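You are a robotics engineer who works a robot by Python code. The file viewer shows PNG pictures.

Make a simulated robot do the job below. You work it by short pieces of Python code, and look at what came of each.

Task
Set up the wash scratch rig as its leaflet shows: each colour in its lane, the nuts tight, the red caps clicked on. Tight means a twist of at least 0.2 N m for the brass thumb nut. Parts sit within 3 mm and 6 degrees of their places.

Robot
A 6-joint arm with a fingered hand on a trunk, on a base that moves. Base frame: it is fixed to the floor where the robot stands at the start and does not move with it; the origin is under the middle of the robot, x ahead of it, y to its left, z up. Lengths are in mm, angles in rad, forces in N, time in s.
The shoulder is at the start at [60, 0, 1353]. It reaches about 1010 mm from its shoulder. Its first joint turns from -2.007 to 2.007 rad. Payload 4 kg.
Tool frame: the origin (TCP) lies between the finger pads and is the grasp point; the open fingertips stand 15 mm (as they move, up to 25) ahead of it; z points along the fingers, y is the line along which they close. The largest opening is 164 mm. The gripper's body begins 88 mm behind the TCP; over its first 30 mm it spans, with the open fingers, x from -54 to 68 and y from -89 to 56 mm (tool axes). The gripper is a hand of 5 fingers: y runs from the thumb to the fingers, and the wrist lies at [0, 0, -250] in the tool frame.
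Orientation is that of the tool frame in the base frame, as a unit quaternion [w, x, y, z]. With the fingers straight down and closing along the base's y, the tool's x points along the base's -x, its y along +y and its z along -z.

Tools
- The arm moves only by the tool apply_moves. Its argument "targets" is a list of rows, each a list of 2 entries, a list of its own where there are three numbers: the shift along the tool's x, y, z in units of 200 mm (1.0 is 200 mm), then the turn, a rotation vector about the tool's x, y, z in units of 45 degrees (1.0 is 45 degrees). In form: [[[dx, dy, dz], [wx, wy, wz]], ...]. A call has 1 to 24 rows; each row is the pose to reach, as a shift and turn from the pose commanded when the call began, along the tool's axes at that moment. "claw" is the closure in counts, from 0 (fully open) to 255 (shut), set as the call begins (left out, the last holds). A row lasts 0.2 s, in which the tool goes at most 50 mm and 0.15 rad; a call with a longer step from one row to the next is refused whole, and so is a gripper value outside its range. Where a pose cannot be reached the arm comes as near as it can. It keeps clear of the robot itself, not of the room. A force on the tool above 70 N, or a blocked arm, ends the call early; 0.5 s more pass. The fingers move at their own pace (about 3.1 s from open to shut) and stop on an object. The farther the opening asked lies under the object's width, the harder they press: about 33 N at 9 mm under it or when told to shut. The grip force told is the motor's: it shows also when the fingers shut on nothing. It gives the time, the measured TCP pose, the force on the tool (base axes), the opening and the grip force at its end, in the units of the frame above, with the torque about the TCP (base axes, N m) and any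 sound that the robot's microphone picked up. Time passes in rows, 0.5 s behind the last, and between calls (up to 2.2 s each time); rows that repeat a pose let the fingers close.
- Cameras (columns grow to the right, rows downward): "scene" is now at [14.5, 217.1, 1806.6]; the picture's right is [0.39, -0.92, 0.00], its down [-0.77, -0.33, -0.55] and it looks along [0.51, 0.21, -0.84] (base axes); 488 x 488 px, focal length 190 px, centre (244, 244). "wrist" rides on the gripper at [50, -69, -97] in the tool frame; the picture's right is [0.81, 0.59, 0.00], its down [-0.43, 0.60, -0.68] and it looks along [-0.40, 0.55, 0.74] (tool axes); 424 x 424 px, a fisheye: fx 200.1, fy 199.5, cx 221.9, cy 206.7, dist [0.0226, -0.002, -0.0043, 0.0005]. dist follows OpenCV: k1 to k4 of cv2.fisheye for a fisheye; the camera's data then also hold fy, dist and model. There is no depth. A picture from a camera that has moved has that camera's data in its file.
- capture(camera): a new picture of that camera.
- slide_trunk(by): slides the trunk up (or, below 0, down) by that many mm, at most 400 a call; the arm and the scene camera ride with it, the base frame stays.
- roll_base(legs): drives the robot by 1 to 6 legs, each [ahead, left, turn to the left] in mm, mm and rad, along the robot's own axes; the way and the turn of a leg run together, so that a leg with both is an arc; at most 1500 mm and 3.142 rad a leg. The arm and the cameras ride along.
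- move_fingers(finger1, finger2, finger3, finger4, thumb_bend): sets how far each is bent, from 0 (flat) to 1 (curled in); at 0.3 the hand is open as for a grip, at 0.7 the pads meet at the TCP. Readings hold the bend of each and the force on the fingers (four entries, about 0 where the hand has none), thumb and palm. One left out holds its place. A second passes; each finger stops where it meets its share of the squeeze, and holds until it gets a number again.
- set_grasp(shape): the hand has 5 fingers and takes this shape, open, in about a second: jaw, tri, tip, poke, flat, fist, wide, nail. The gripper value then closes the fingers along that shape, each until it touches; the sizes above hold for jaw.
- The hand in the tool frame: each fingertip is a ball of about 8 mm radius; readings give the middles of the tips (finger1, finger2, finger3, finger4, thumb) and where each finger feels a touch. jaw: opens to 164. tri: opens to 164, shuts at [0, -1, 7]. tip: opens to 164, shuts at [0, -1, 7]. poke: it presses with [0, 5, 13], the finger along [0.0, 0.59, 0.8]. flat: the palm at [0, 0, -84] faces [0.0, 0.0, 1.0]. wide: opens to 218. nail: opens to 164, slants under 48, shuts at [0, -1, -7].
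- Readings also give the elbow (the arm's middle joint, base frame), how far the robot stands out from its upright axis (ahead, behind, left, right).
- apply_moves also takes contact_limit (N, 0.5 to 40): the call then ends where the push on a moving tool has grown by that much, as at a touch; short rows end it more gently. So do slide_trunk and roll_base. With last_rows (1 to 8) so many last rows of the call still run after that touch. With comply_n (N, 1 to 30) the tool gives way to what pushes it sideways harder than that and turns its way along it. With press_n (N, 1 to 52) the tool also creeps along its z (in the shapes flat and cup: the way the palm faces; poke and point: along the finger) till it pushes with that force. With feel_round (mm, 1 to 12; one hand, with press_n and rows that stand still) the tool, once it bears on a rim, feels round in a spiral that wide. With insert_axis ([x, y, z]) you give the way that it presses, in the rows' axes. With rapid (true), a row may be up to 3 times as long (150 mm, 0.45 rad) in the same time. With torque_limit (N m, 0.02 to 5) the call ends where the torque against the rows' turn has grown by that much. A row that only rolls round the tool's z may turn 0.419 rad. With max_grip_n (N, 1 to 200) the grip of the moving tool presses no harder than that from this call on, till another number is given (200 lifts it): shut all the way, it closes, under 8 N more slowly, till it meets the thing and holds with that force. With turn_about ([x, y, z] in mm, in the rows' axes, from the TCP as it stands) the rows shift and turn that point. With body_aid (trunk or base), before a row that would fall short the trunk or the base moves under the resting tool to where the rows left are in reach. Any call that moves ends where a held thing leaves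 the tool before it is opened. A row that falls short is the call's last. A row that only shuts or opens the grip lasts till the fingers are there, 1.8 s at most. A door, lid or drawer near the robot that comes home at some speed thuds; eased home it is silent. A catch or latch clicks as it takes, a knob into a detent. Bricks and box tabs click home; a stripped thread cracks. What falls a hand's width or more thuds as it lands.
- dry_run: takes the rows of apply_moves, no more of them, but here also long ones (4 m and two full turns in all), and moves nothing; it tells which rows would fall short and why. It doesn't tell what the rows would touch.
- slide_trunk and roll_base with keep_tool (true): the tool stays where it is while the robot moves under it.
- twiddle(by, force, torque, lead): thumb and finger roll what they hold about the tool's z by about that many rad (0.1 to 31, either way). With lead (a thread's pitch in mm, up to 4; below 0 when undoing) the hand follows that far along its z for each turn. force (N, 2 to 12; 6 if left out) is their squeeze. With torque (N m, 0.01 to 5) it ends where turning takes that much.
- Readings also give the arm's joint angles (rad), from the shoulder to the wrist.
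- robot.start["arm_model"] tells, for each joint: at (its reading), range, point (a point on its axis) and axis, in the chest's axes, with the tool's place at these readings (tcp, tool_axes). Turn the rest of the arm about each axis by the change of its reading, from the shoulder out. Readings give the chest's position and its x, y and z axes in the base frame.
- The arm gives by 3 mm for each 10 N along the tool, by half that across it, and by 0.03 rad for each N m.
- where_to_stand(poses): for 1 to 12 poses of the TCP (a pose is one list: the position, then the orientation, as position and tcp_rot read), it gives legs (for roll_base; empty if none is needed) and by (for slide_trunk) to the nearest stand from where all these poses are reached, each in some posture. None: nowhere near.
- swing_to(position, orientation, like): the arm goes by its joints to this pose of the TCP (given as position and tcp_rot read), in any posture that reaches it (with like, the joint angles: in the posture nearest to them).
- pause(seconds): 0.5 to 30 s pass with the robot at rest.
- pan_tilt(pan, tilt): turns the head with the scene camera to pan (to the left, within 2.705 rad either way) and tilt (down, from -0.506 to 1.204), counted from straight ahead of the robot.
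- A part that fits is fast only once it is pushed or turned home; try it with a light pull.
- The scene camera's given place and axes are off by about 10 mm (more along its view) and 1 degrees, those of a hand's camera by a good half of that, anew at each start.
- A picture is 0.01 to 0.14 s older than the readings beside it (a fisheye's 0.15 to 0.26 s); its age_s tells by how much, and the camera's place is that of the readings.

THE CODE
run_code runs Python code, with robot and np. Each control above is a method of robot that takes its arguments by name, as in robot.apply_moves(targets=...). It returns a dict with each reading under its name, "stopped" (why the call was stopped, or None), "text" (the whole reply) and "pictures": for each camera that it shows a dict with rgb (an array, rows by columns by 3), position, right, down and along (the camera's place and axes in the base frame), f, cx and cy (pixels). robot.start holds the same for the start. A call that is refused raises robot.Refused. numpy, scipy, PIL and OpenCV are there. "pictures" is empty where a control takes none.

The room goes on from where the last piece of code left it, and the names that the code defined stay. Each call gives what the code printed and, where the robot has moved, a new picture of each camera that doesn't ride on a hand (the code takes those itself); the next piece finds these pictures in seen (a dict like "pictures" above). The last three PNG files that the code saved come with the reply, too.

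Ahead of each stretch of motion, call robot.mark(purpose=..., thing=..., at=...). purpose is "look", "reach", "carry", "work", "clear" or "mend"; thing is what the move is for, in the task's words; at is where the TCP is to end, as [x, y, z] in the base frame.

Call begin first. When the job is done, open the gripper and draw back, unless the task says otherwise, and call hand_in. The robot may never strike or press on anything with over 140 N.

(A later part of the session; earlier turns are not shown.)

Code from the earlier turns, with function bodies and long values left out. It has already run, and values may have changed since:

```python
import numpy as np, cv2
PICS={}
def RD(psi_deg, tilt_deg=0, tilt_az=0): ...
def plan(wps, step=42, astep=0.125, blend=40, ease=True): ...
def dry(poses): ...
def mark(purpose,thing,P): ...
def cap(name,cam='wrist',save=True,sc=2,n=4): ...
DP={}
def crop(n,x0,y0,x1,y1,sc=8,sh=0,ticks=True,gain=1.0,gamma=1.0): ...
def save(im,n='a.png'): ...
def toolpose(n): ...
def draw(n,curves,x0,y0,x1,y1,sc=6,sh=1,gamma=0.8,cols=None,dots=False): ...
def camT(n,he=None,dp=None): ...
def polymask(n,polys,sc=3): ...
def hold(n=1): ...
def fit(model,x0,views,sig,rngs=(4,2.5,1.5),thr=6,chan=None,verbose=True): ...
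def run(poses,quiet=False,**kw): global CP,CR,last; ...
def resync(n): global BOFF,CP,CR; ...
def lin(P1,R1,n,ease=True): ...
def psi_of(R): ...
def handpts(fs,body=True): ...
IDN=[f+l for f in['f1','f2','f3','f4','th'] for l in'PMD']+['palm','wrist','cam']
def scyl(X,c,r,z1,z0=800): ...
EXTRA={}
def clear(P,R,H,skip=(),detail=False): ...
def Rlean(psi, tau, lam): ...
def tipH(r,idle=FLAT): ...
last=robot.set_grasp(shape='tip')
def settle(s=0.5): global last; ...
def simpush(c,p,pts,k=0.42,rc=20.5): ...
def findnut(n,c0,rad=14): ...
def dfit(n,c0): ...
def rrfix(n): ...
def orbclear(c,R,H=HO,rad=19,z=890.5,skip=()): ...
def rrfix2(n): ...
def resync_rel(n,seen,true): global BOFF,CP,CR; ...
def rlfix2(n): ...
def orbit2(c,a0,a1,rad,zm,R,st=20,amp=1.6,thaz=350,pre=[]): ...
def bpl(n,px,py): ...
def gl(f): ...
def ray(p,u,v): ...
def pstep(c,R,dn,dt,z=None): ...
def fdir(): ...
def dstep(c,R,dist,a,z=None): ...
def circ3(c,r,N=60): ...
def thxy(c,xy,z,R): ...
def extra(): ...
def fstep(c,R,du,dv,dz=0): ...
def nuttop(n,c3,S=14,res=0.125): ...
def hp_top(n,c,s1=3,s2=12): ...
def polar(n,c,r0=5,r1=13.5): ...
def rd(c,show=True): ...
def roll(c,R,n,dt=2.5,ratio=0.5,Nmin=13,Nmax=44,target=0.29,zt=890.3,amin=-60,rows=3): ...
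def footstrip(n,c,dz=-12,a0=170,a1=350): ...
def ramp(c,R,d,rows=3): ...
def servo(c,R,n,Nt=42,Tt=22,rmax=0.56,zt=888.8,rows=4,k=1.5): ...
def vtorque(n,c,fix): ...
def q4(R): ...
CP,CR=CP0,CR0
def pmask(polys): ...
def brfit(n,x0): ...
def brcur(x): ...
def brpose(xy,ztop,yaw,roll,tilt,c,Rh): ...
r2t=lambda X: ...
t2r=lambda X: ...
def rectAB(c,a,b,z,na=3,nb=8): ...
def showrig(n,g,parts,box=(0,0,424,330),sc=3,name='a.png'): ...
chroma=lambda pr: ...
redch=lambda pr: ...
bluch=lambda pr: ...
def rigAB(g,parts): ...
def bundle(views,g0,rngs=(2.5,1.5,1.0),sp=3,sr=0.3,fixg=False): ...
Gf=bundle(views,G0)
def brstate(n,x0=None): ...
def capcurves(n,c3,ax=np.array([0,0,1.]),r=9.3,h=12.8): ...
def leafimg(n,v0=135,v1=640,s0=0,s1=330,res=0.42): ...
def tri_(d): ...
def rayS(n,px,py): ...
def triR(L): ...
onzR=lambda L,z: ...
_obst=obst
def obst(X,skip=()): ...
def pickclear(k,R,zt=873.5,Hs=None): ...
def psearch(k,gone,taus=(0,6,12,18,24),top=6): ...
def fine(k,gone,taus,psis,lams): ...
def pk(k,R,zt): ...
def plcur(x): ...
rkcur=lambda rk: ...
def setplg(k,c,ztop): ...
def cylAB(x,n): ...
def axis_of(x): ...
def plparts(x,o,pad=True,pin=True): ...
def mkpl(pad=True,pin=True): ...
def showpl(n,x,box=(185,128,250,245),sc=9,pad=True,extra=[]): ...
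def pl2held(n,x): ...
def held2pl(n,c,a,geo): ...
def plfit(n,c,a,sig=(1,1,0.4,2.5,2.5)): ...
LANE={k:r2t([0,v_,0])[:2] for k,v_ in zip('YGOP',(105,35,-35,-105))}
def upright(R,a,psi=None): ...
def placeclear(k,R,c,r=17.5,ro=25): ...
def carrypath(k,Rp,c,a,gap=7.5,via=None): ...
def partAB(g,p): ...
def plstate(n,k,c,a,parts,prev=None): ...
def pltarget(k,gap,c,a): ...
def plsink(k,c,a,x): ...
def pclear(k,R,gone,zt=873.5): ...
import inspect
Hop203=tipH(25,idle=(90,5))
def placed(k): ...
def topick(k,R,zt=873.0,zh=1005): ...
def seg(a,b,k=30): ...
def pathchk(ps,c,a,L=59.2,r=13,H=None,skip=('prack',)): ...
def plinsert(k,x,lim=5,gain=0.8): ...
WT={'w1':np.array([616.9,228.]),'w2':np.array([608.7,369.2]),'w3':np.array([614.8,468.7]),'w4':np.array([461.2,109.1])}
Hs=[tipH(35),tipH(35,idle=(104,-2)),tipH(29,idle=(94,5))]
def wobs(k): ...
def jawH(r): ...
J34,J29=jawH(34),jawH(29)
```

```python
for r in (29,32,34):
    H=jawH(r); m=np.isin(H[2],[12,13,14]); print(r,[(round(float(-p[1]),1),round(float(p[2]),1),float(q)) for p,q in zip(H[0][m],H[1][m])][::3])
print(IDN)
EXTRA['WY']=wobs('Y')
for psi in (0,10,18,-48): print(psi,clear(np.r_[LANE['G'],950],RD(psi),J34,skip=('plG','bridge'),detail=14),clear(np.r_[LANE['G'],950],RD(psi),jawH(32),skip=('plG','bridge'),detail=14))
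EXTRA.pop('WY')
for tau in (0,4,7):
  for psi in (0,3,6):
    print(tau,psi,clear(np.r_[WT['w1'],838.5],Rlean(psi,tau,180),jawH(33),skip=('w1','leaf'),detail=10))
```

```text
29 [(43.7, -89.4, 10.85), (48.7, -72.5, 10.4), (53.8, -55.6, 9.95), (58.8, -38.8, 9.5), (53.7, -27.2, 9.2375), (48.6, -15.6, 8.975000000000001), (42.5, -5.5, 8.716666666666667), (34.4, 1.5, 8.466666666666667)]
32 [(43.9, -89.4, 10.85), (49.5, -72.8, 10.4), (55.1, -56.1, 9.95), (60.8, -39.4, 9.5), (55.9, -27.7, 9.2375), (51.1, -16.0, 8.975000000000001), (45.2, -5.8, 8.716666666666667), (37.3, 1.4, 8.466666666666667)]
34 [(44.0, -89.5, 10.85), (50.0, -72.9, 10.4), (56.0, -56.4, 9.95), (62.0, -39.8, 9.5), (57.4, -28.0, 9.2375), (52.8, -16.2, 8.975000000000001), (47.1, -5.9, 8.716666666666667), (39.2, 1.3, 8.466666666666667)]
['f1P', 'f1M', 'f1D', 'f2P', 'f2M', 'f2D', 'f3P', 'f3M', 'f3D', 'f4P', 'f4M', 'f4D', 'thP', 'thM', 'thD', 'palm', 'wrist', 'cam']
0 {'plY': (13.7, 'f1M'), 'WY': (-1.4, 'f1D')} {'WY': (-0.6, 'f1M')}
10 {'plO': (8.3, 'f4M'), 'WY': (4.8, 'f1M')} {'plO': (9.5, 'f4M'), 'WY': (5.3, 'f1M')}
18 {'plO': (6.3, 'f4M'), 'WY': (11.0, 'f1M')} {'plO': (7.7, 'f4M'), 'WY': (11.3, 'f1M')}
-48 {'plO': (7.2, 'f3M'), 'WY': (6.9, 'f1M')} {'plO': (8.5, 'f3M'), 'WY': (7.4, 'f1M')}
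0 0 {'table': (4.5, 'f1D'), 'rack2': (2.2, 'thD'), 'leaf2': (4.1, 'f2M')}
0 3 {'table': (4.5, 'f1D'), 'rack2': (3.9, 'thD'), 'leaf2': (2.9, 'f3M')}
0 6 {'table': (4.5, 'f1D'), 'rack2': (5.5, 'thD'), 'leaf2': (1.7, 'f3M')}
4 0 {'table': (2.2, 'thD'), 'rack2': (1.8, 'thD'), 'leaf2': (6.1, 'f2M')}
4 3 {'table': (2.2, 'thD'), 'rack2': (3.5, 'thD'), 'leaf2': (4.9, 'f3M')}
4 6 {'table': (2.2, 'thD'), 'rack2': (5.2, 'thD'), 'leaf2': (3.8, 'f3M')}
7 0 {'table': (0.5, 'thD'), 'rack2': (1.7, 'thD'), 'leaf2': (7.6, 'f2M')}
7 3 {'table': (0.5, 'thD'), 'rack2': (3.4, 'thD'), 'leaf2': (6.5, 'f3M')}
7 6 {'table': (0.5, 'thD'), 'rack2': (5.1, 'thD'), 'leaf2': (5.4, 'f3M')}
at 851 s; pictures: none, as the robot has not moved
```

```python
RW4=RD(8); Ph4=np.r_[WT['w4'],915]
P0=CP.copy(); d=Ph4[:2]-P0[:2]; d/=np.linalg.norm(d)
wps=[(P0+[0,0,44],CR),(np.r_[P0[:2]+25*d,1003],CR),(np.r_[Ph4[:2]-25*d,985],RW4),(Ph4,RW4)]
ps=plan(wps,step=42,blend=25)
for P_,R_ in ps: print(P_.round(),round(psi_of(R_)),clear(P_,R_,Hop203,detail=18),clear(P_,R_,tipH(25),detail=18))
for r,z in ((90,915),(70,900),(55,880),(40,860),(36,838)): print(r,z,clear(np.r_[WT['w4'],z],RW4,jawH(r),detail=25))
print(clear(CP+[0,0,2],CR,tipH(25),detail=20))
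dry(ps)
```

```text
[631. -17. 950.] -47 {'plO': (17.7, 'f3M'), 'plG': (7.0, 'thD')} {'plO': (17.7, 'f3M'), 'plG': (7.0, 'thD')}
[626. -14. 980.] -47 {'plG': (13.6, 'f2D')} {'plG': (13.6, 'f2D')}
[ 605.    2. 1000.] -45 {} {}
[ 591.   12. 1000.] -39 {} {}
[576.  24. 998.] -32 {} {}
[560.  35. 996.] -25 {} {}
[544.  47. 994.] -19 {} {}
[529.  59. 992.] -12 {} {}
[513.  70. 989.] -5 {} {}
[497.  82. 987.] 1 {} {}
[485.  92. 980.] 8 {} {}
[470. 102. 947.] 8 {} {}
[464. 107. 924.] 8 {} {}
[461. 109. 915.] 8 {} {}
90 915 {'bar': (24.2, 'f3D')}
70 900 {'deck': (21.8, 'f3D')}
55 880 {'deck': (15.0, 'f3D')}
40 860 {'deck': (13.6, 'f3M'), 'w4': (14.6, 'f4D')}
36 838 {'deck': (8.9, 'f3M'), 'table': (4.0, 'f1D'), 'w4': (5.2, 'f4D')}
{'bridge': (4.7, 'thD'), 'plO': (13.4, 'f3M'), 'plG': (3.5, 'thD')}
every row is in reach
fingertips at the last pose, as now bent (base frame): [[262.0, 382.0, 909.0], [345.0, 349.0, 908.0], [357.0, 331.0, 908.0], [373.0, 243.0, 908.0], [326.0, 320.0, 909.0]]
at 851 s; pictures: scene
```

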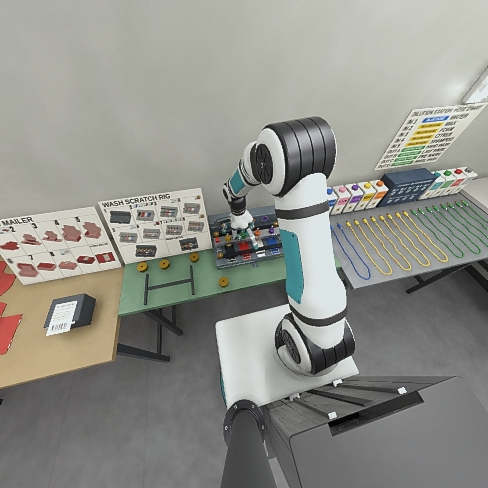

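```python
RW4=RD(5); wps=[(P0+[0,0,44],CR),(np.r_[P0[:2]+25*d,1003],CR),(np.r_[Ph4[:2]-25*d,985],RW4),(Ph4,RW4)]
ps=plan(wps,step=42,blend=25)
mark('clear','green plunger',CP+[0,0,45])
run([(P0+[0,0,0.8],CR),(P0+[0,0,2],CR),(P0+[0,0,3.5],CR)],claw=203)
assert last['gripper_width']>31
mark('reach','brass weight',np.r_[WT['w4'],838])
run(ps)
last=robot.set_grasp(shape='jaw'); print(last['fingertips'],last['gripper_width'],last['stopped'])
p=cap('W205'); n='W205'
```

```text
t 852.9  pos [630.85 -16.66 935.2 ] err [ 0.25  0.44 -2.1 ] rerr [ 0.08  0.03 -0.12] F [-0.31  0.07 -0.2 ] Tq [-0.03  0.03  0.01] w 33.2 gf 0.0
t 856.0  pos [460.89 110.8  913.8 ] err [-0.31  1.7  -1.2 ] rerr [ 0.06 -0.1  -0.42] F [-0.46 -0.19 -0.1 ] Tq [ 0.   -0.01  0.  ] w 33.5 gf 0.1
[[86.9, -28.0, 5.9], [52.0, 71.0, 6.8], [-51.9, 71.7, 6.6], [-87.6, -28.2, 6.3], [0.3, -89.3, 6.7]] 154.9 None
at 857 s; pictures: scene, W205.png
```

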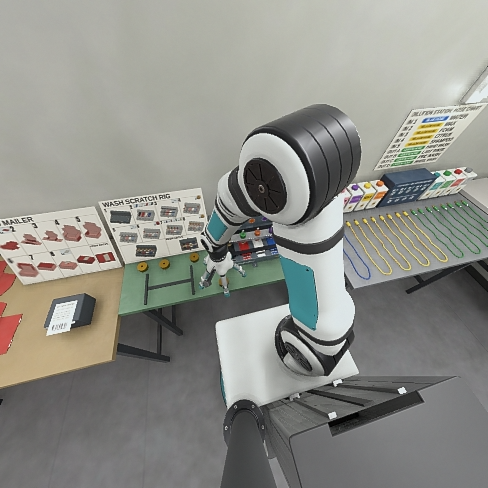

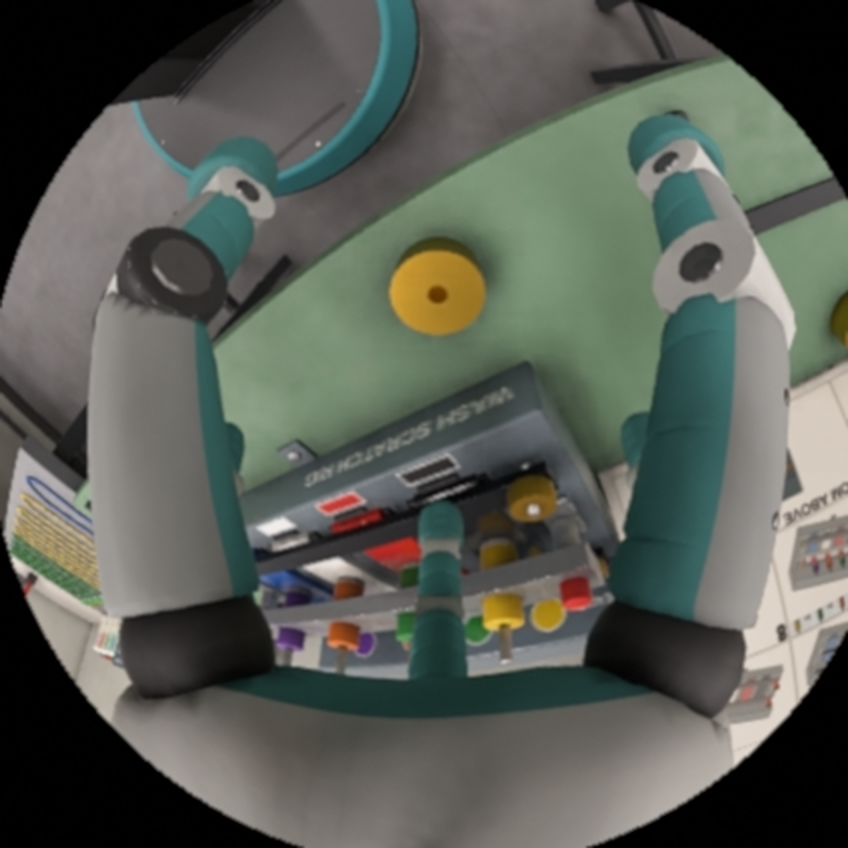

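```python
save(crop(n,185,110,255,178,12,1,gamma=0.8),'a.png')
```

```text
at 857 s; pictures: a.png
```

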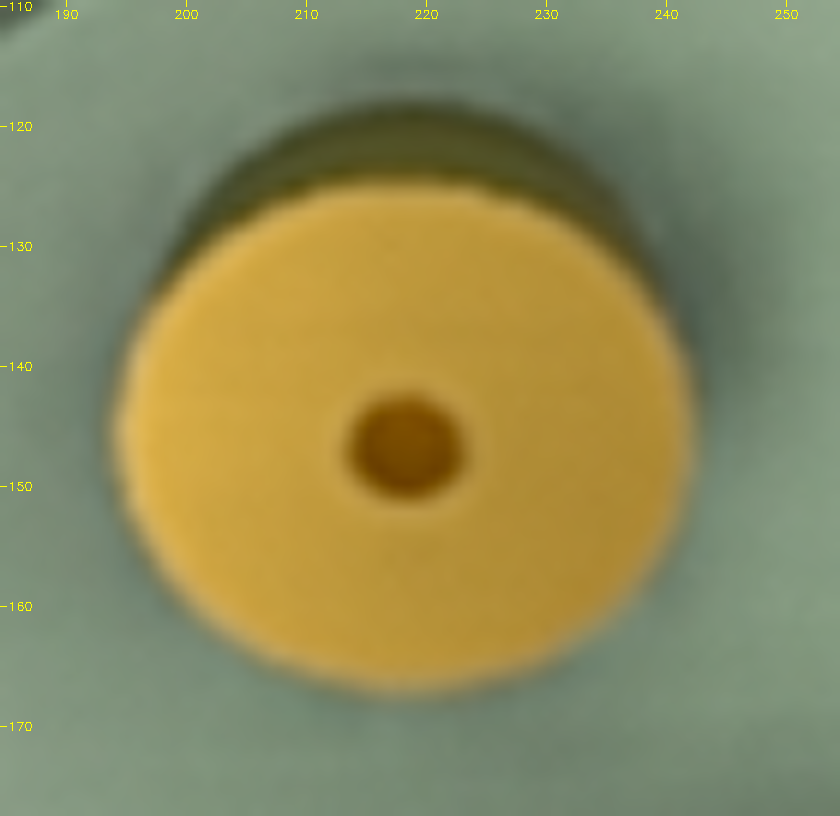

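```python
def wparts(x,o):
    T=np.array(x[:3]); ax=axis_of(x); r,h,rh=x[5:8]
    d=o-T; e1=d-(d@ax)*ax; D=np.linalg.norm(e1); e1/=D; e2=np.cross(ax,e1); A=[];B=[]
    f=lambda rr,a,z: T+z*ax+rr*(np.cos(a)*e1+np.sin(a)*e2)
    def arc(rr,z,a0,a1,N):
        for a in np.linspace(a0,a1,N): A.append(f(rr,a,z)); B.append(f(rr,a+0.03,z))
    arc(r,0,0,2*np.pi*(1-1/72),72); arc(r,-h,-1.1,1.1,24); arc(rh,0,0,2*np.pi*(1-1/20),20)
    return np.array(A),np.array(B)
def WM(x,n,sel):
    A,B=wparts(x,camT(n)[0])
    if sel is None: return np.arange(len(A))
    return A[sel],B[sel]
def showw(n,x,box=(170,120,275,240),sc=8,extra=[]):
    A,B=wparts(x,camT(n)[0]); return draw(n,[np.array([a,a+(b-a)/np.linalg.norm(b-a)*0.8]) for a,b in zip(A,B)]+extra,*box,sc=sc,gamma=0.8)
DP[n]=np.zeros(6); PICS[n]['mask']=np.zeros((424,424),bool)
bundle({n:[('lab',105),('lab',35),('nut',-62,155.05),('disc',105)]},Gf,rngs=(3,2.5,1.5,1.0),fixg=True)
xw=fit(WM,np.r_[WT['w4'],839.5,0,0,22.5,20,4.45],[n],[3,3,0.3,0,0,0.5,1,0.5],rngs=(5,3,1.5,1.2))
save(showw(n,xw,box=(185,110,255,178),sc=11),'a.png'); print(toolpose(n)[0],CP)
```

```text
W205 75 0.24 TCP [460.73 110.73 913.63] rot [-0.04  0.08 -0.29] dp [-0.12  0.26 -0.8  -0.23  0.26  0.16] sd [0.56 0.34 0.56 0.23 0.21 0.16]
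x [460.48 108.19 839.47   0.     0.    22.03  19.49   4.39] sd [0.15 0.12 0.3  0.   0.   0.08 0.56 0.13] [('W205', 116, 0.07)]
[460.73 110.73 913.63] [461.2 109.1 915. ]
at 857 s; pictures: a.png
```

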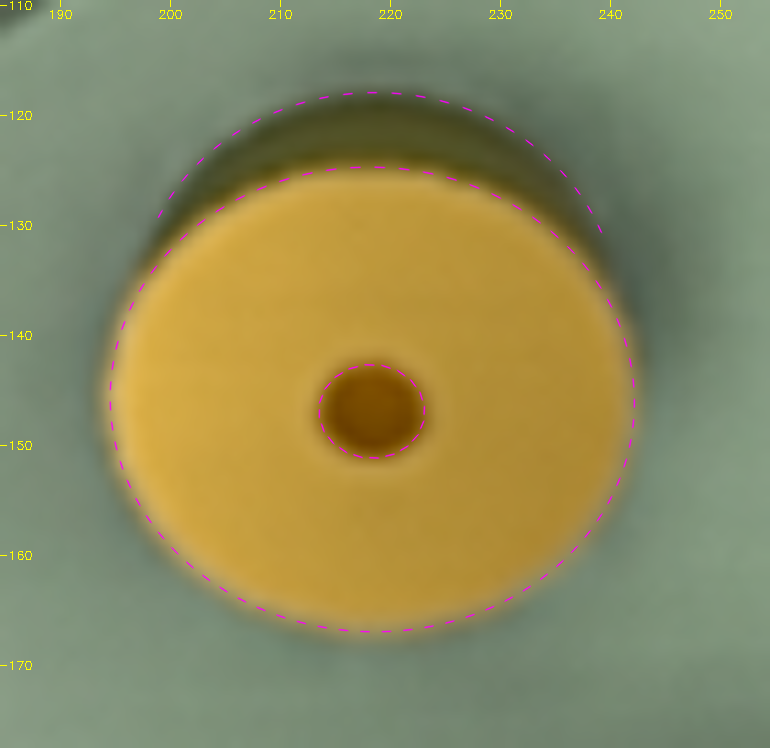

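```python
resync(n); W4=xw[:3].copy(); Pg=np.r_[W4[:2],838.8]
rows=[(np.r_[CP[:2]+(Pg[:2]-CP[:2])*min(1,(i+1)/3),z],RW4) for i,z in enumerate([908,896,882,868,856,847,841,838.8])]
run(rows,contact_limit=4,claw=168)
settle(); p=cap('W206'); n='W206'; DP[n]=DP['W205'].copy(); print(last['fingertips'],last.get('touch'))
```

```text
resync [460.73 110.73 913.63] BOFF [-0.01  0.17  0.07]
t 860.5  pos [460.17 108.79 838.7 ] err [-0.31  0.6  -0.1 ] rerr [ 0.06 -0.1  -0.01] F [-0.55  0.44  0.2 ] Tq [-0.02 -0.02  0.  ] w 56.0 gf 0.3
[[34.8, -10.4, 6.0], [21.2, 29.0, 7.1], [-21.0, 27.8, 7.7], [-34.1, -11.3, 7.1], [-0.7, -35.5, 7.0]] None
at 861 s; pictures: scene, W206.png
```

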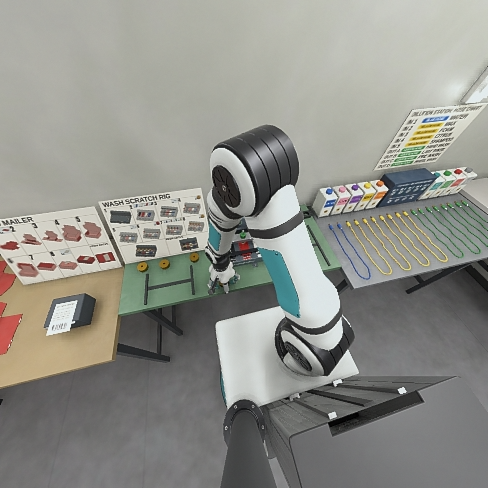

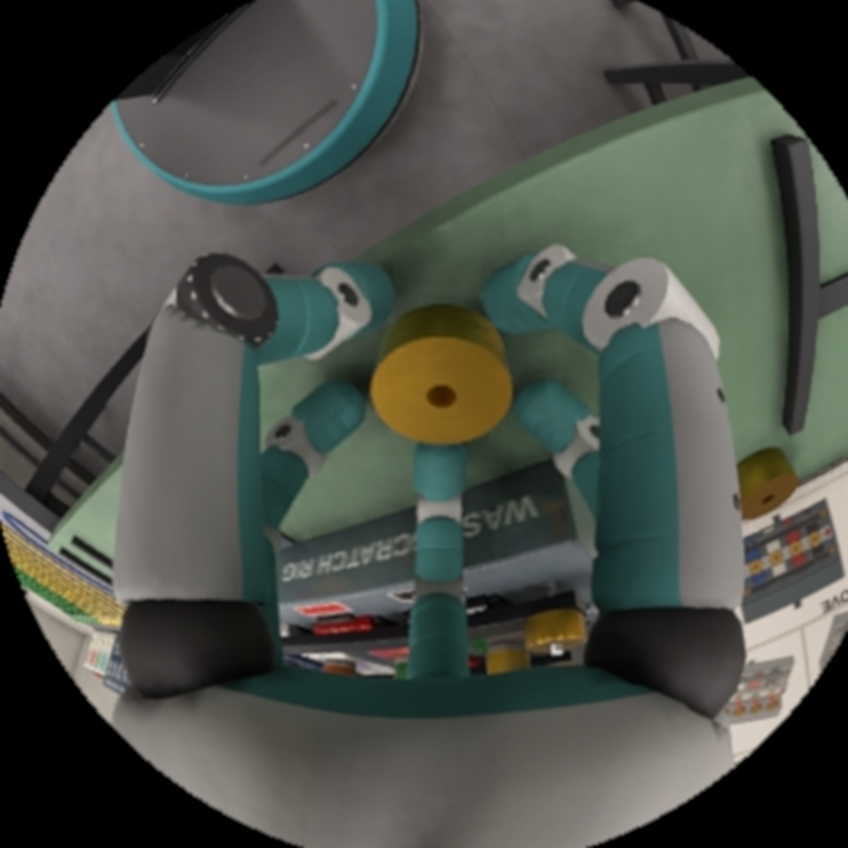

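```python
PICS[n]['mask']=np.zeros((424,424),bool)
xw2=fit(WM,xw,['W205','W206'],[2,2,2,0,0,0.5,1,0.5],rngs=(3,1.5,1.2))
xw3=fit(WM,xw2,['W206'],[2,2,2,3,3,0,0,0],rngs=(2,1.2))
P,R=toolpose(n)[:2]; print(R.T@(xw3[:3]-P))
save(showw(n,xw3,box=(175,140,265,230),sc=9),'a.png')
```

```text
x [462.57 107.62 835.06   0.     0.    22.8   20.3    4.65] sd [0.24 0.17 0.37 0.   0.   0.09 0.31 0.1 ] [('W205', 116, 0.45), ('W206', 115, 0.17)]
x [462.46 107.89 835.31   0.07  -0.06  22.8   20.3    4.65] sd [0.16 0.11 0.25 0.35 0.38 0.   0.   0.  ] [('W206', 116, 0.08)]
[-1.05  2.31  3.35]
at 861 s; pictures: a.png
```

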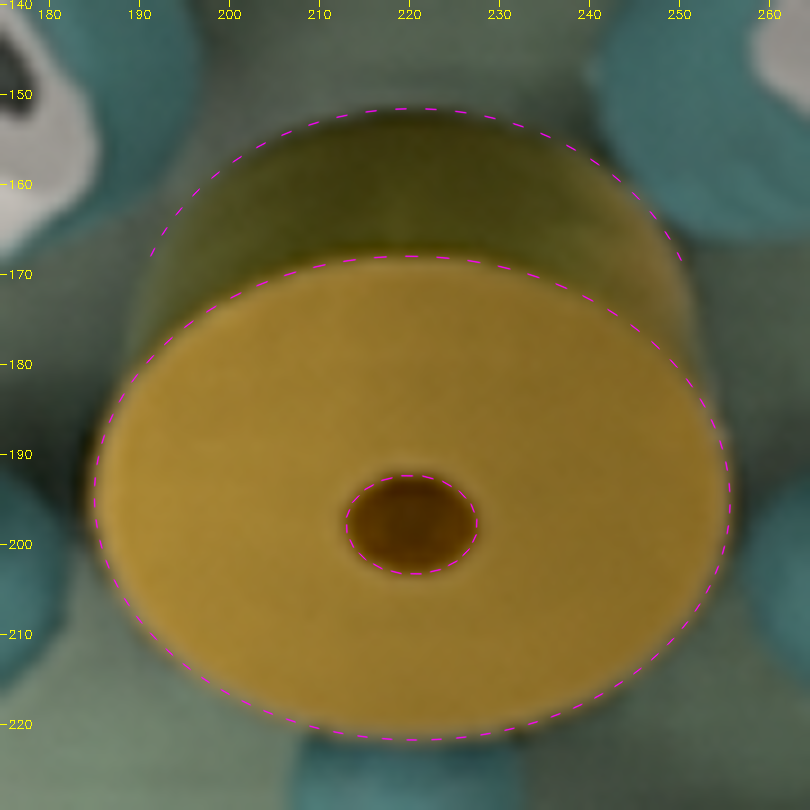

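```python
run(hold(4),claw=255,max_grip_n=22)
print(last.get('touch'),last['fingertips'],last['finger forces'],last['gripper_width'])
p=cap('W207',save=False); n='W207'; DP[n]=DP['W205'].copy()
save(crop(n,130,100,320,290,5,1,gamma=0.8),'a.png')
```

```text
t 862.6  pos [460.24 108.52 839.  ] err [-0.24  0.32  0.2 ] rerr [ 0.06 -0.1  -0.01] F [-0.45  0.03 -0.1 ] Tq [ 0.01  0.   -0.02] w 38.8 gf 22.2
   ['mean force: [0.09, -0.18, 0.29]', 'touch: [[21.5, -6.6, 6.3], [12.7, 18.2, 6.4], [-11.4, 16.4, 5.7], [-19.2, -6.6, 5.9], [1.1, -21.8, 6.5]]']
[[21.5, -6.6, 6.3], [12.7, 18.2, 6.4], [-11.4, 16.4, 5.7], [-19.2, -6.6, 5.9], [1.1, -21.8, 6.5]] [[26.2, -8.0, 6.2], [15.9, 21.1, 6.4], [-16.2, 21.0, 6.3], [-23.4, -8.2, 5.8], [-0.2, -25.4, 6.5]] [18.7, 19.7, 19.1, 18.3, 19.4, 0.0] 38.8
at 863 s; pictures: scene, a.png
```

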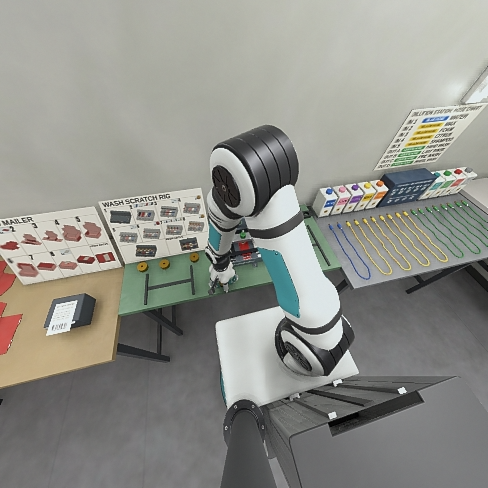

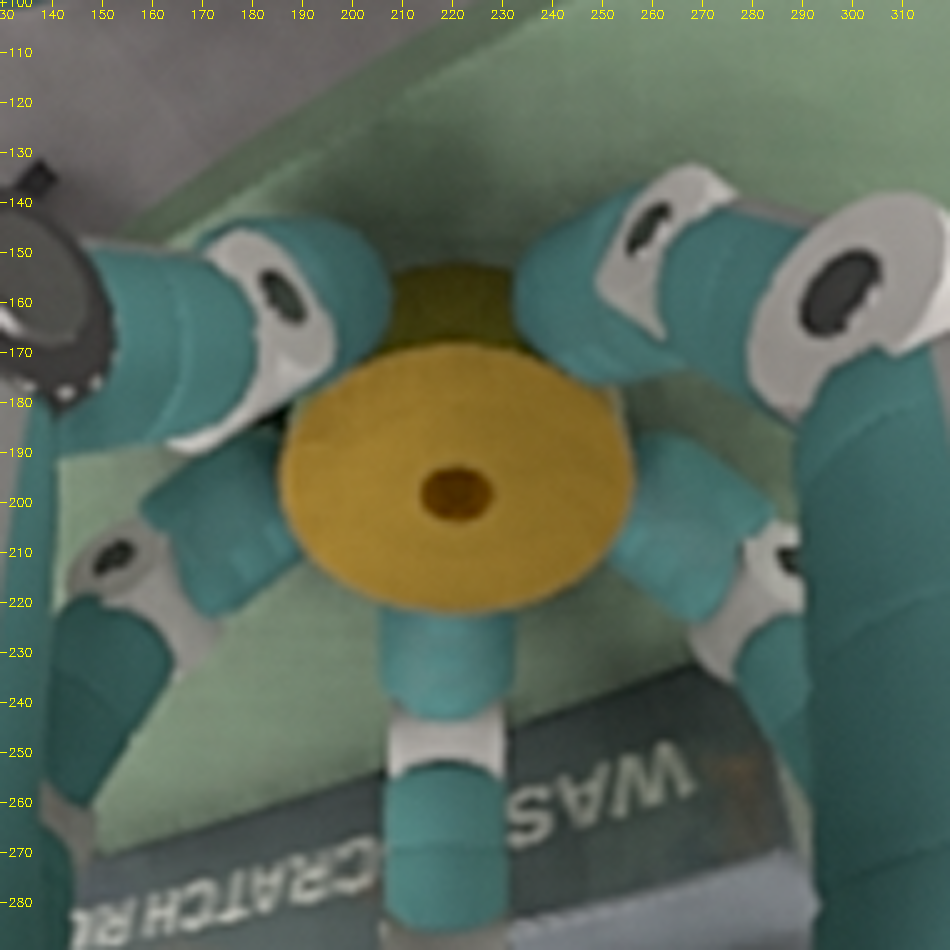

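```python
thumbP=[(0,130),(150,128),(172,146),(190,141),(203,146),(210,160),(206,168),(190,178),(186,186),(186,200),(192,212),(140,270),(140,424),(0,424)]
f1P=[(424,135),(300,135),(280,138),(268,130),(255,137),(238,146),(230,158),(234,168),(248,178),(256,180),(256,200),(250,210),(295,290),(295,424),(424,424)]
polymask(n,[thumbP,f1P],sc=1); MWt=PICS[n]['mask'].copy()
# for the weight itself only the two near fingertips hide anything
polymask(n,[[(160,135),(203,141),(209,160),(204,167),(186,178),(160,178)],[(280,130),(238,141),(231,158),(235,166),(250,175),(280,175)]],sc=1); MW=PICS[n]['mask'].copy()
polymask(n,[thumbP,f1P,[(186,150),(256,150),(260,215),(235,226),(235,424),(204,424),(204,226),(182,215)],[(0,335),(424,335),(424,424),(0,424)]],sc=1); MWr=PICS[n]['mask'].copy()
WG=[22.1,19.7,4.5]
def wfit(n,c,a,geo=None):
    P,R=toolpose(n)[:2]; A=R@a; m=PICS[n].get('mask'); PICS[n]['mask']=MW
    x=fit(WM,np.r_[P+R@c,np.degrees(np.arctan2(A[0],A[2])),np.degrees(np.arctan2(A[1],A[2])),geo or WG],[n],[2,2,2,3,3,0,0,0],rngs=(3,1.5,1.2),thr=4); PICS[n]['mask']=m
    return (x,)+pl2held(n,x)
xw,cW,aW=wfit(n,np.array([0.5,0.5,0.]),np.array([0,0,-1.])); print(cW,aW)
save(showw(n,xw,box=(175,140,265,230),sc=9),'a.png')
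EXTRA.pop('w4')
def wcarry(k,R,c,gap=48,lift=40):
    Ph=np.r_[LANE[k],958.7+gap+20]-R@c; d=Ph[:2]-CP[:2]; d/=np.linalg.norm(d)
    return [(CP+[0,0,lift],CR),(np.r_[CP[:2]+20*d,985],CR),(np.r_[Ph[:2]-50*d,Ph[2]+4],R),(Ph,R)],Ph
RY=upright(CR,aW,14); wps,Ph=wcarry('Y',RY,cW); ps=plan(wps,step=42,blend=45)
pathchk(ps,cW,aW,L=20,r=22.5,H=jawH(27),skip=('table',))
```

```text
x [460.68 109.   839.07   0.39   0.49  22.1   19.7    4.5 ] sd [0.21 0.15 0.3  0.42 0.5  0.   0.   0.  ] [('W207', 92, 0.08)]
[ 0.9   0.36 -0.33] [ 0.01  0.01 -1.  ]
[460. 108. 854.] (48, 'deck', 10) 10
[462. 108. 885.] (47, 'deck', 28) 25
[468. 106. 922.] (46, 'deck', 41) 41
[477. 103. 959.] (63, 'deck', 62) 62
[498.  96. 990.] (75, 'nutFL', 78) 78
[ 530.   85. 1007.] (84, 'plY', 72) 72
[ 564.   74. 1021.] (61, 'plY', 60) 60
[ 599.   62. 1029.] (51, 'plY', 55) 54
[ 621.   55. 1027.] (49, 'plY', 55) 55
[ 630.   51. 1026.] (50, 'plY', 56) 56
at 863 s; pictures: a.png
```

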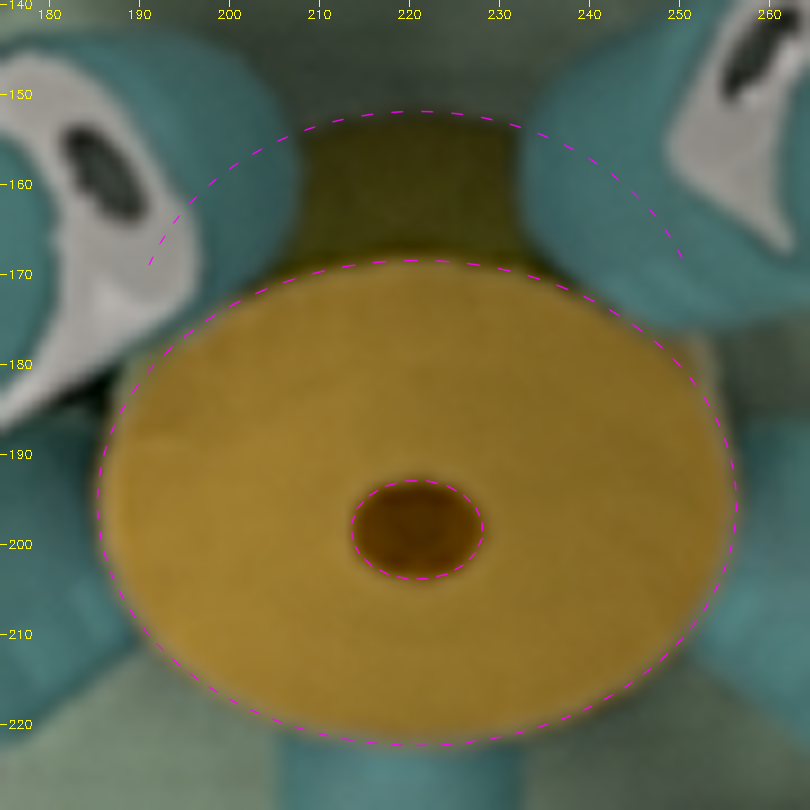

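```python
RY=RD(14); wps,Ph=wcarry('Y',RY,cW); ps=plan(wps,step=42,blend=45)
mark('carry','brass weight',np.r_[LANE['Y'],952])
run(ps); settle(); p=cap('W208'); n='W208'; print(last.get('touch'))
```

```text
t 865.1  pos [ 629.23   48.46 1028.2 ] err [-0.41 -3.02  1.83] rerr [0.25 0.04 0.06] F [-0.31 -0.52 -3.1 ] Tq [-0.03  0.02  0.  ] w 38.8 gf 22.3
   ['touch: [[20.8, -7.3, 6.1], [13.6, 18.1, 7.3], [-12.1, 18.6, 5.6], [-18.8, -6.8, 5.1], [1.6, -21.0, 5.9]]']
[[20.6, -7.3, 6.4], [12.6, 16.9, 6.3], [-12.0, 18.2, 6.1], [-18.9, -5.9, 6.0], [0.9, -20.9, 6.0]]
at 866 s; pictures: scene, W208.png
```

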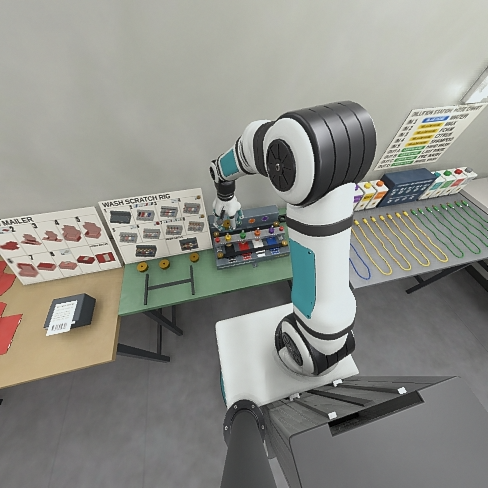

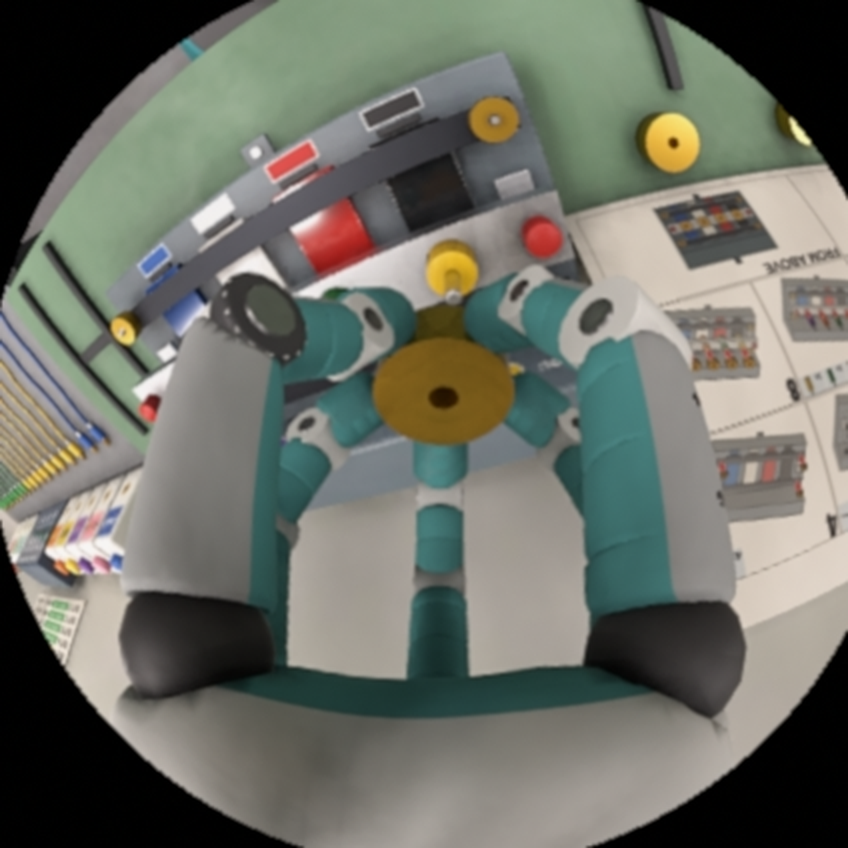

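```python
def pinparts(x,o):
    T=np.array(x[:3]); ax=axis_of(x); r,hv,rp,Lp=x[5:9]
    d=o-T; e1=d-(d@ax)*ax; D=np.linalg.norm(e1); e1/=D; e2=np.cross(ax,e1); A=[];B=[]
    f=lambda rr,a,h: T+h*ax+rr*(np.cos(a)*e1+np.sin(a)*e2)
    def arc(rr,h,a0,a1,N):
        for a in np.linspace(a0,a1,N): A.append(f(rr,a,h)); B.append(f(rr,a+0.03,h))
    def side(rr,h0,h1,N):
        a0=np.arccos(rr/D)
        for s_ in (-1,1):
            for h in np.linspace(h0,h1,N): A.append(f(rr,s_*a0,h)); B.append(f(rr,s_*a0,h+0.3))
    arc(r,0,-2.6,2.6,44); side(r,-hv+2,-2,6); arc(r,-hv,-1.2,1.2,16); side(rp,8,Lp-2,8); arc(rp,Lp-0.3,np.pi-1.1,np.pi+1.1,7)
    return np.array(A),np.array(B)
def PM(x,n,sel):
    A,B=pinparts(x,camT(n)[0])
    if sel is None: return np.arange(len(A))
    return A[sel],B[sel]
def dash(A,B): return [np.array([a,a+(b-a)/np.linalg.norm(b-a)*0.8]) for a,b in zip(A,B)]
partsWY=[('lab',105),('lab',35),('lab',-35),('lab',-105),('nut',-62,155.05),('nut',-62,-155.05)]
DP[n]=np.zeros(6); PICS[n]['mask']=MWr
bundle({n:partsWY},Gf,rngs=(4,2.5,1.5,1.0),fixg=True)
xw,cW,aW=wfit(n,cW,aW); print(cW,aW)
xp=fit(PM,np.r_[LANE['Y'],932.2,0,0,13.05,16.7,3.85,26],[n],[1,1,0.7,1,1,0,0,0,0],rngs=(2.5,1.5,1.2),thr=4)
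print('pin top',xp[:3]+26*axis_of(xp),'lane',LANE['Y'])
save(showw(n,xw,box=(195,110,260,175),sc=13,extra=dash(*pinparts(xp,camT(n)[0]))),'a.png'); showrig(n,Gf,partsWY,box=(30,0,330,220),sc=4,name='b.png')
```

```text
W208 66 0.13 TCP [ 628.23   48.31 1027.63] rot [ 0.32 -0.04  0.21] dp [-0.43  0.43  0.03 -0.04 -0.15  0.32] sd [0.71 0.55 0.7  0.35 0.48 0.13]
x [ 628.47   49.53 1027.86    0.83    0.05   22.1    19.7     4.5 ] sd [0.26 0.14 0.35 0.44 0.51 0.   0.   0.  ] [('W208', 91, 0.17)]
[ 1.12  0.54 -0.22] [ 0.    0.02 -1.  ]
x [630.2   53.23 932.13   1.36  -0.63  13.05  16.7    3.85  26.  ] sd [0.26 0.13 0.62 0.75 0.56 0.   0.   0.   0.  ] [('W208', 81, 0.2)]
pin top [630.82  52.94 958.12] lane [629.77  52.45]
at 866 s; pictures: a.png, b.png
```

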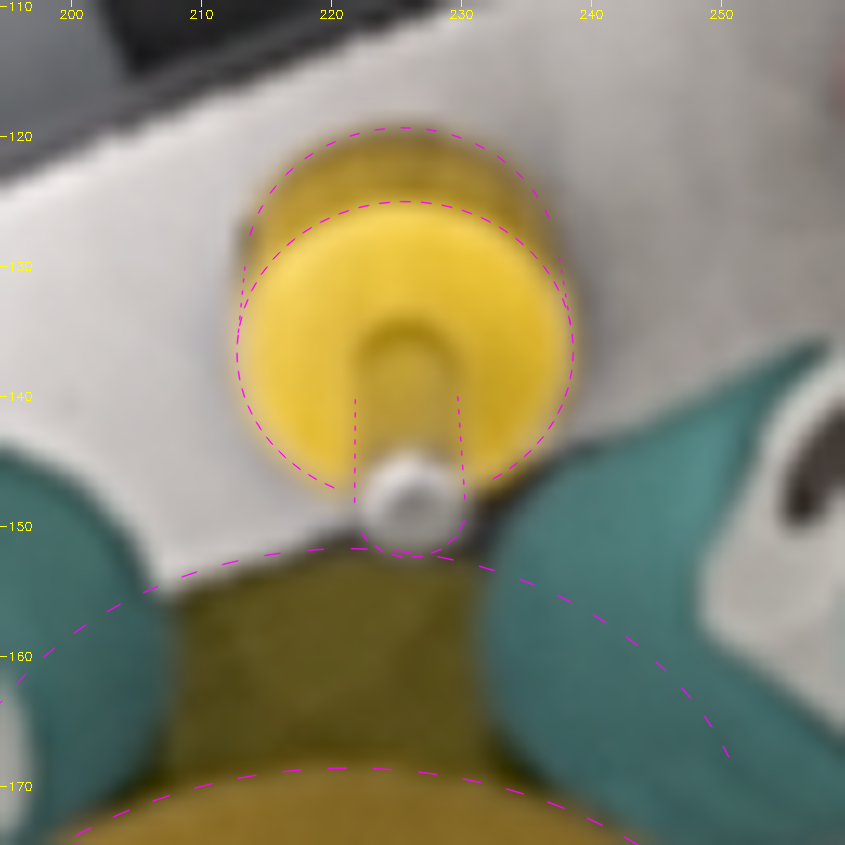

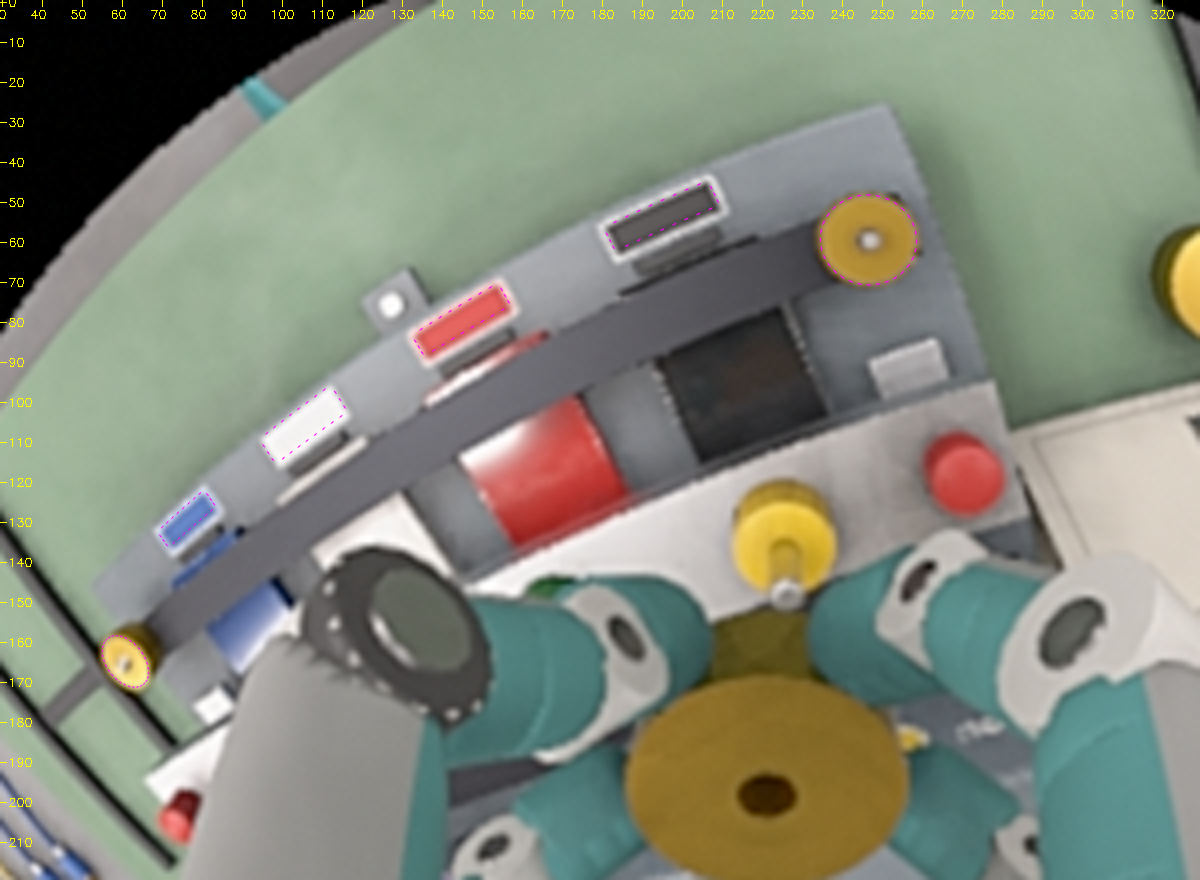

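```python
resync(n); PIN={'Y':np.array([630.3,52.9])}
Pt=np.r_[PIN['Y'],958.2+6+19.7]-RY@cW; print(Pt-CP)
rows=[(np.r_[CP[:2]+(Pt[:2]-CP[:2])*min(1,(i+1)/2),CP[2]+(Pt[2]-CP[2])*s],RY) for i,s in enumerate([0.16,0.5,0.82,0.96,1])]
run(rows); settle(); p=cap('W209'); n='W209'
DP[n]=DP['W208'].copy(); PICS[n]['mask']=MWr
bundle({n:partsWY},Gf,rngs=(3,2.5,1.5,1.0),fixg=True)
xw,cW,aW=wfit(n,cW,aW); print(cW,aW,'hole - pin',xw[:3]-[*PIN['Y'],958.2+19.7])
save(showw(n,xw,box=(195,120,260,180),sc=13,extra=dash(*pinparts(xp,camT(n)[0]))),'a.png')
```

```text
resync [ 628.23   48.31 1027.63] BOFF [0.75 0.31 0.07]
[  1.83   3.37 -43.95]
t 866.9  pos [631.79  54.74 982.9 ] err [ 1.74  3.06 -0.78] rerr [-0.21  0.28  0.06] F [ 0.55  0.14 -2.5 ] Tq [-0.03 -0.03  0.03] w 39.1 gf 21.8
   ['touch: [[21.6, -6.4, 5.5], [12.4, 18.0, 6.6], [-11.5, 17.5, 6.0], [-18.7, -6.3, 6.1], [0.9, -20.6, 5.5]]']
W209 60 0.12 TCP [631.99  53.95 983.5 ] rot [-0.34  0.26  0.2 ] dp [ 0.46 -0.31 -0.   -0.27 -0.09  0.22] sd [0.49 0.36 0.63 0.33 0.48 0.13]
x [632.51  55.04 983.51   0.83   1.12  22.1   19.7    4.5 ] sd [0.23 0.13 0.31 0.41 0.5  0.   0.   0.  ] [('W209', 95, 0.17)]
[ 0.93  0.77 -0.02] [ 0.01  0.01 -1.  ] hole - pin [2.21 2.14 5.61]
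at 867 s; pictures: scene, W209.png, a.png
```

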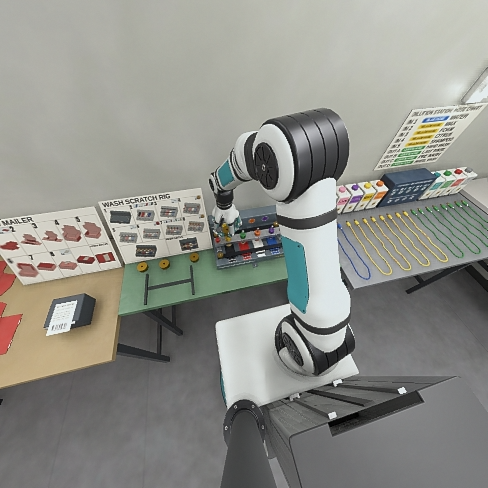

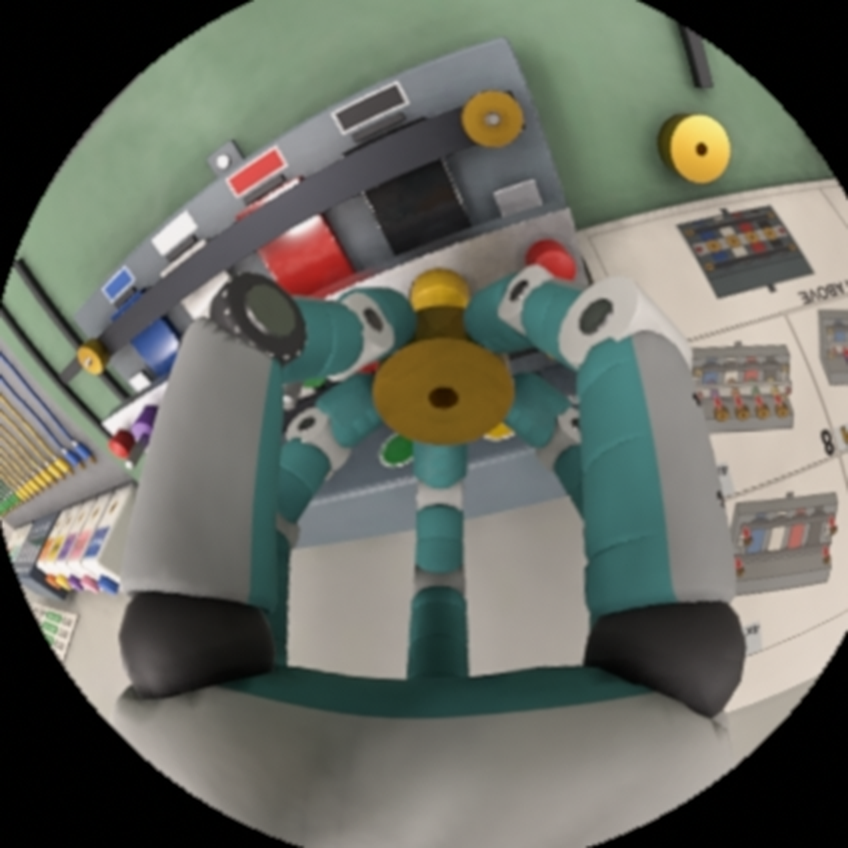

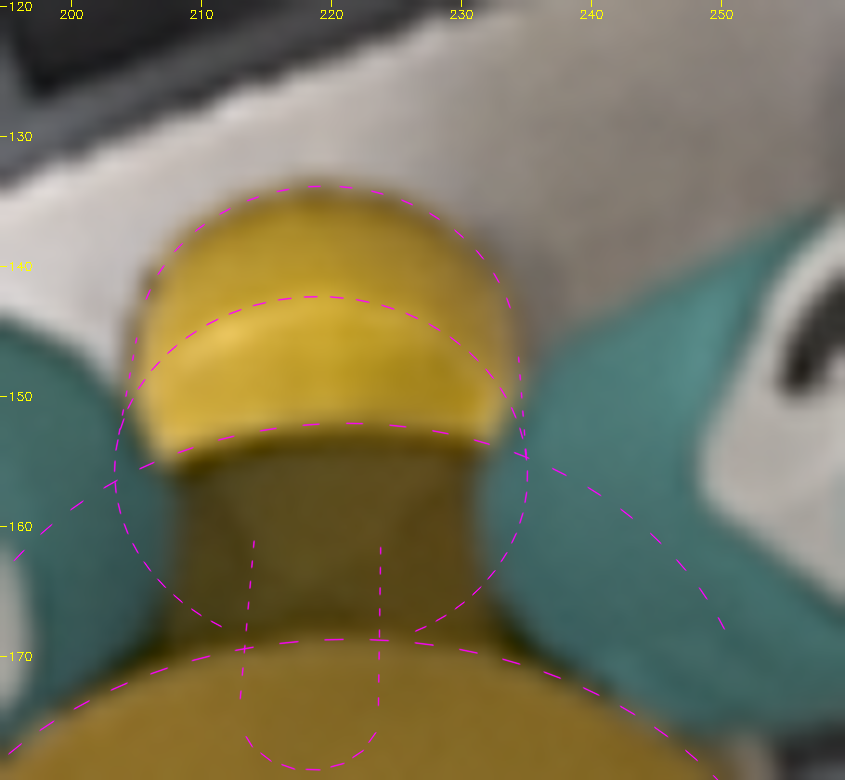

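```python
def wstate(n,k,prev,parts,c,a,rngs=(3,2.5,1.5,1.0)):
    DP[n]=DP[prev].copy() if prev else np.zeros(6); PICS[n]['mask']=MWr
    bundle({n:parts},Gf,rngs=rngs,fixg=True)
    xw,c,a=wfit(n,c,a); e=xw[:3]-19.7*axis_of(xw)-[*PIN[k],958.2]; print('c',c,'hole bottom - pin tip',e)
    save(showw(n,xw,box=(185,120,260,225),sc=9,extra=dash(*pinparts(np.r_[PIN[k],932.2,0,0,13.05,16.7,3.85,26],camT(n)[0]))),'a.png')
    return xw,c,a,e
resync(n); d=np.array([-1.9*0.65,-1.75*0.65,-3.6])
run(lin(CP+d,CR,3),contact_limit=3); settle(); p=cap('W210',save=False); n='W210'
xw,cW,aW,e=wstate(n,'Y','W209',partsWY,cW,aW)
```

```text
resync [631.99  53.95 983.5 ] BOFF [-0.16  0.65 -0.5 ]
t 868.3  pos [629.37  54.19 978.4 ] err [-1.38  1.38 -1.5 ] rerr [ 0.13  0.01 -0.14] F [ 0.15  0.26 -2.  ] Tq [-0.02  0.02  0.01] w 39.1 gf 22.3
   ['touch: [[21.1, -6.6, 6.1], [12.7, 18.0, 5.8], [-11.8, 18.1, 6.1], [-19.5, -6.2, 5.7], [1.1, -20.8, 6.1]]']
W210 59 0.12 TCP [630.15  53.19 979.41] rot [-0.   -0.02 -0.03] dp [ 0.01 -0.55 -0.33 -0.33 -0.05  0.23] sd [0.47 0.35 0.61 0.34 0.49 0.13]
x [630.72  54.26 979.4    0.89   0.99  22.1   19.7    4.5 ] sd [0.23 0.12 0.32 0.41 0.49 0.   0.   0.  ] [('W210', 95, 0.15)]
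c [ 0.9   0.81 -0.  ] hole bottom - pin tip [0.12 1.02 1.51]
at 869 s; pictures: scene, a.png
```

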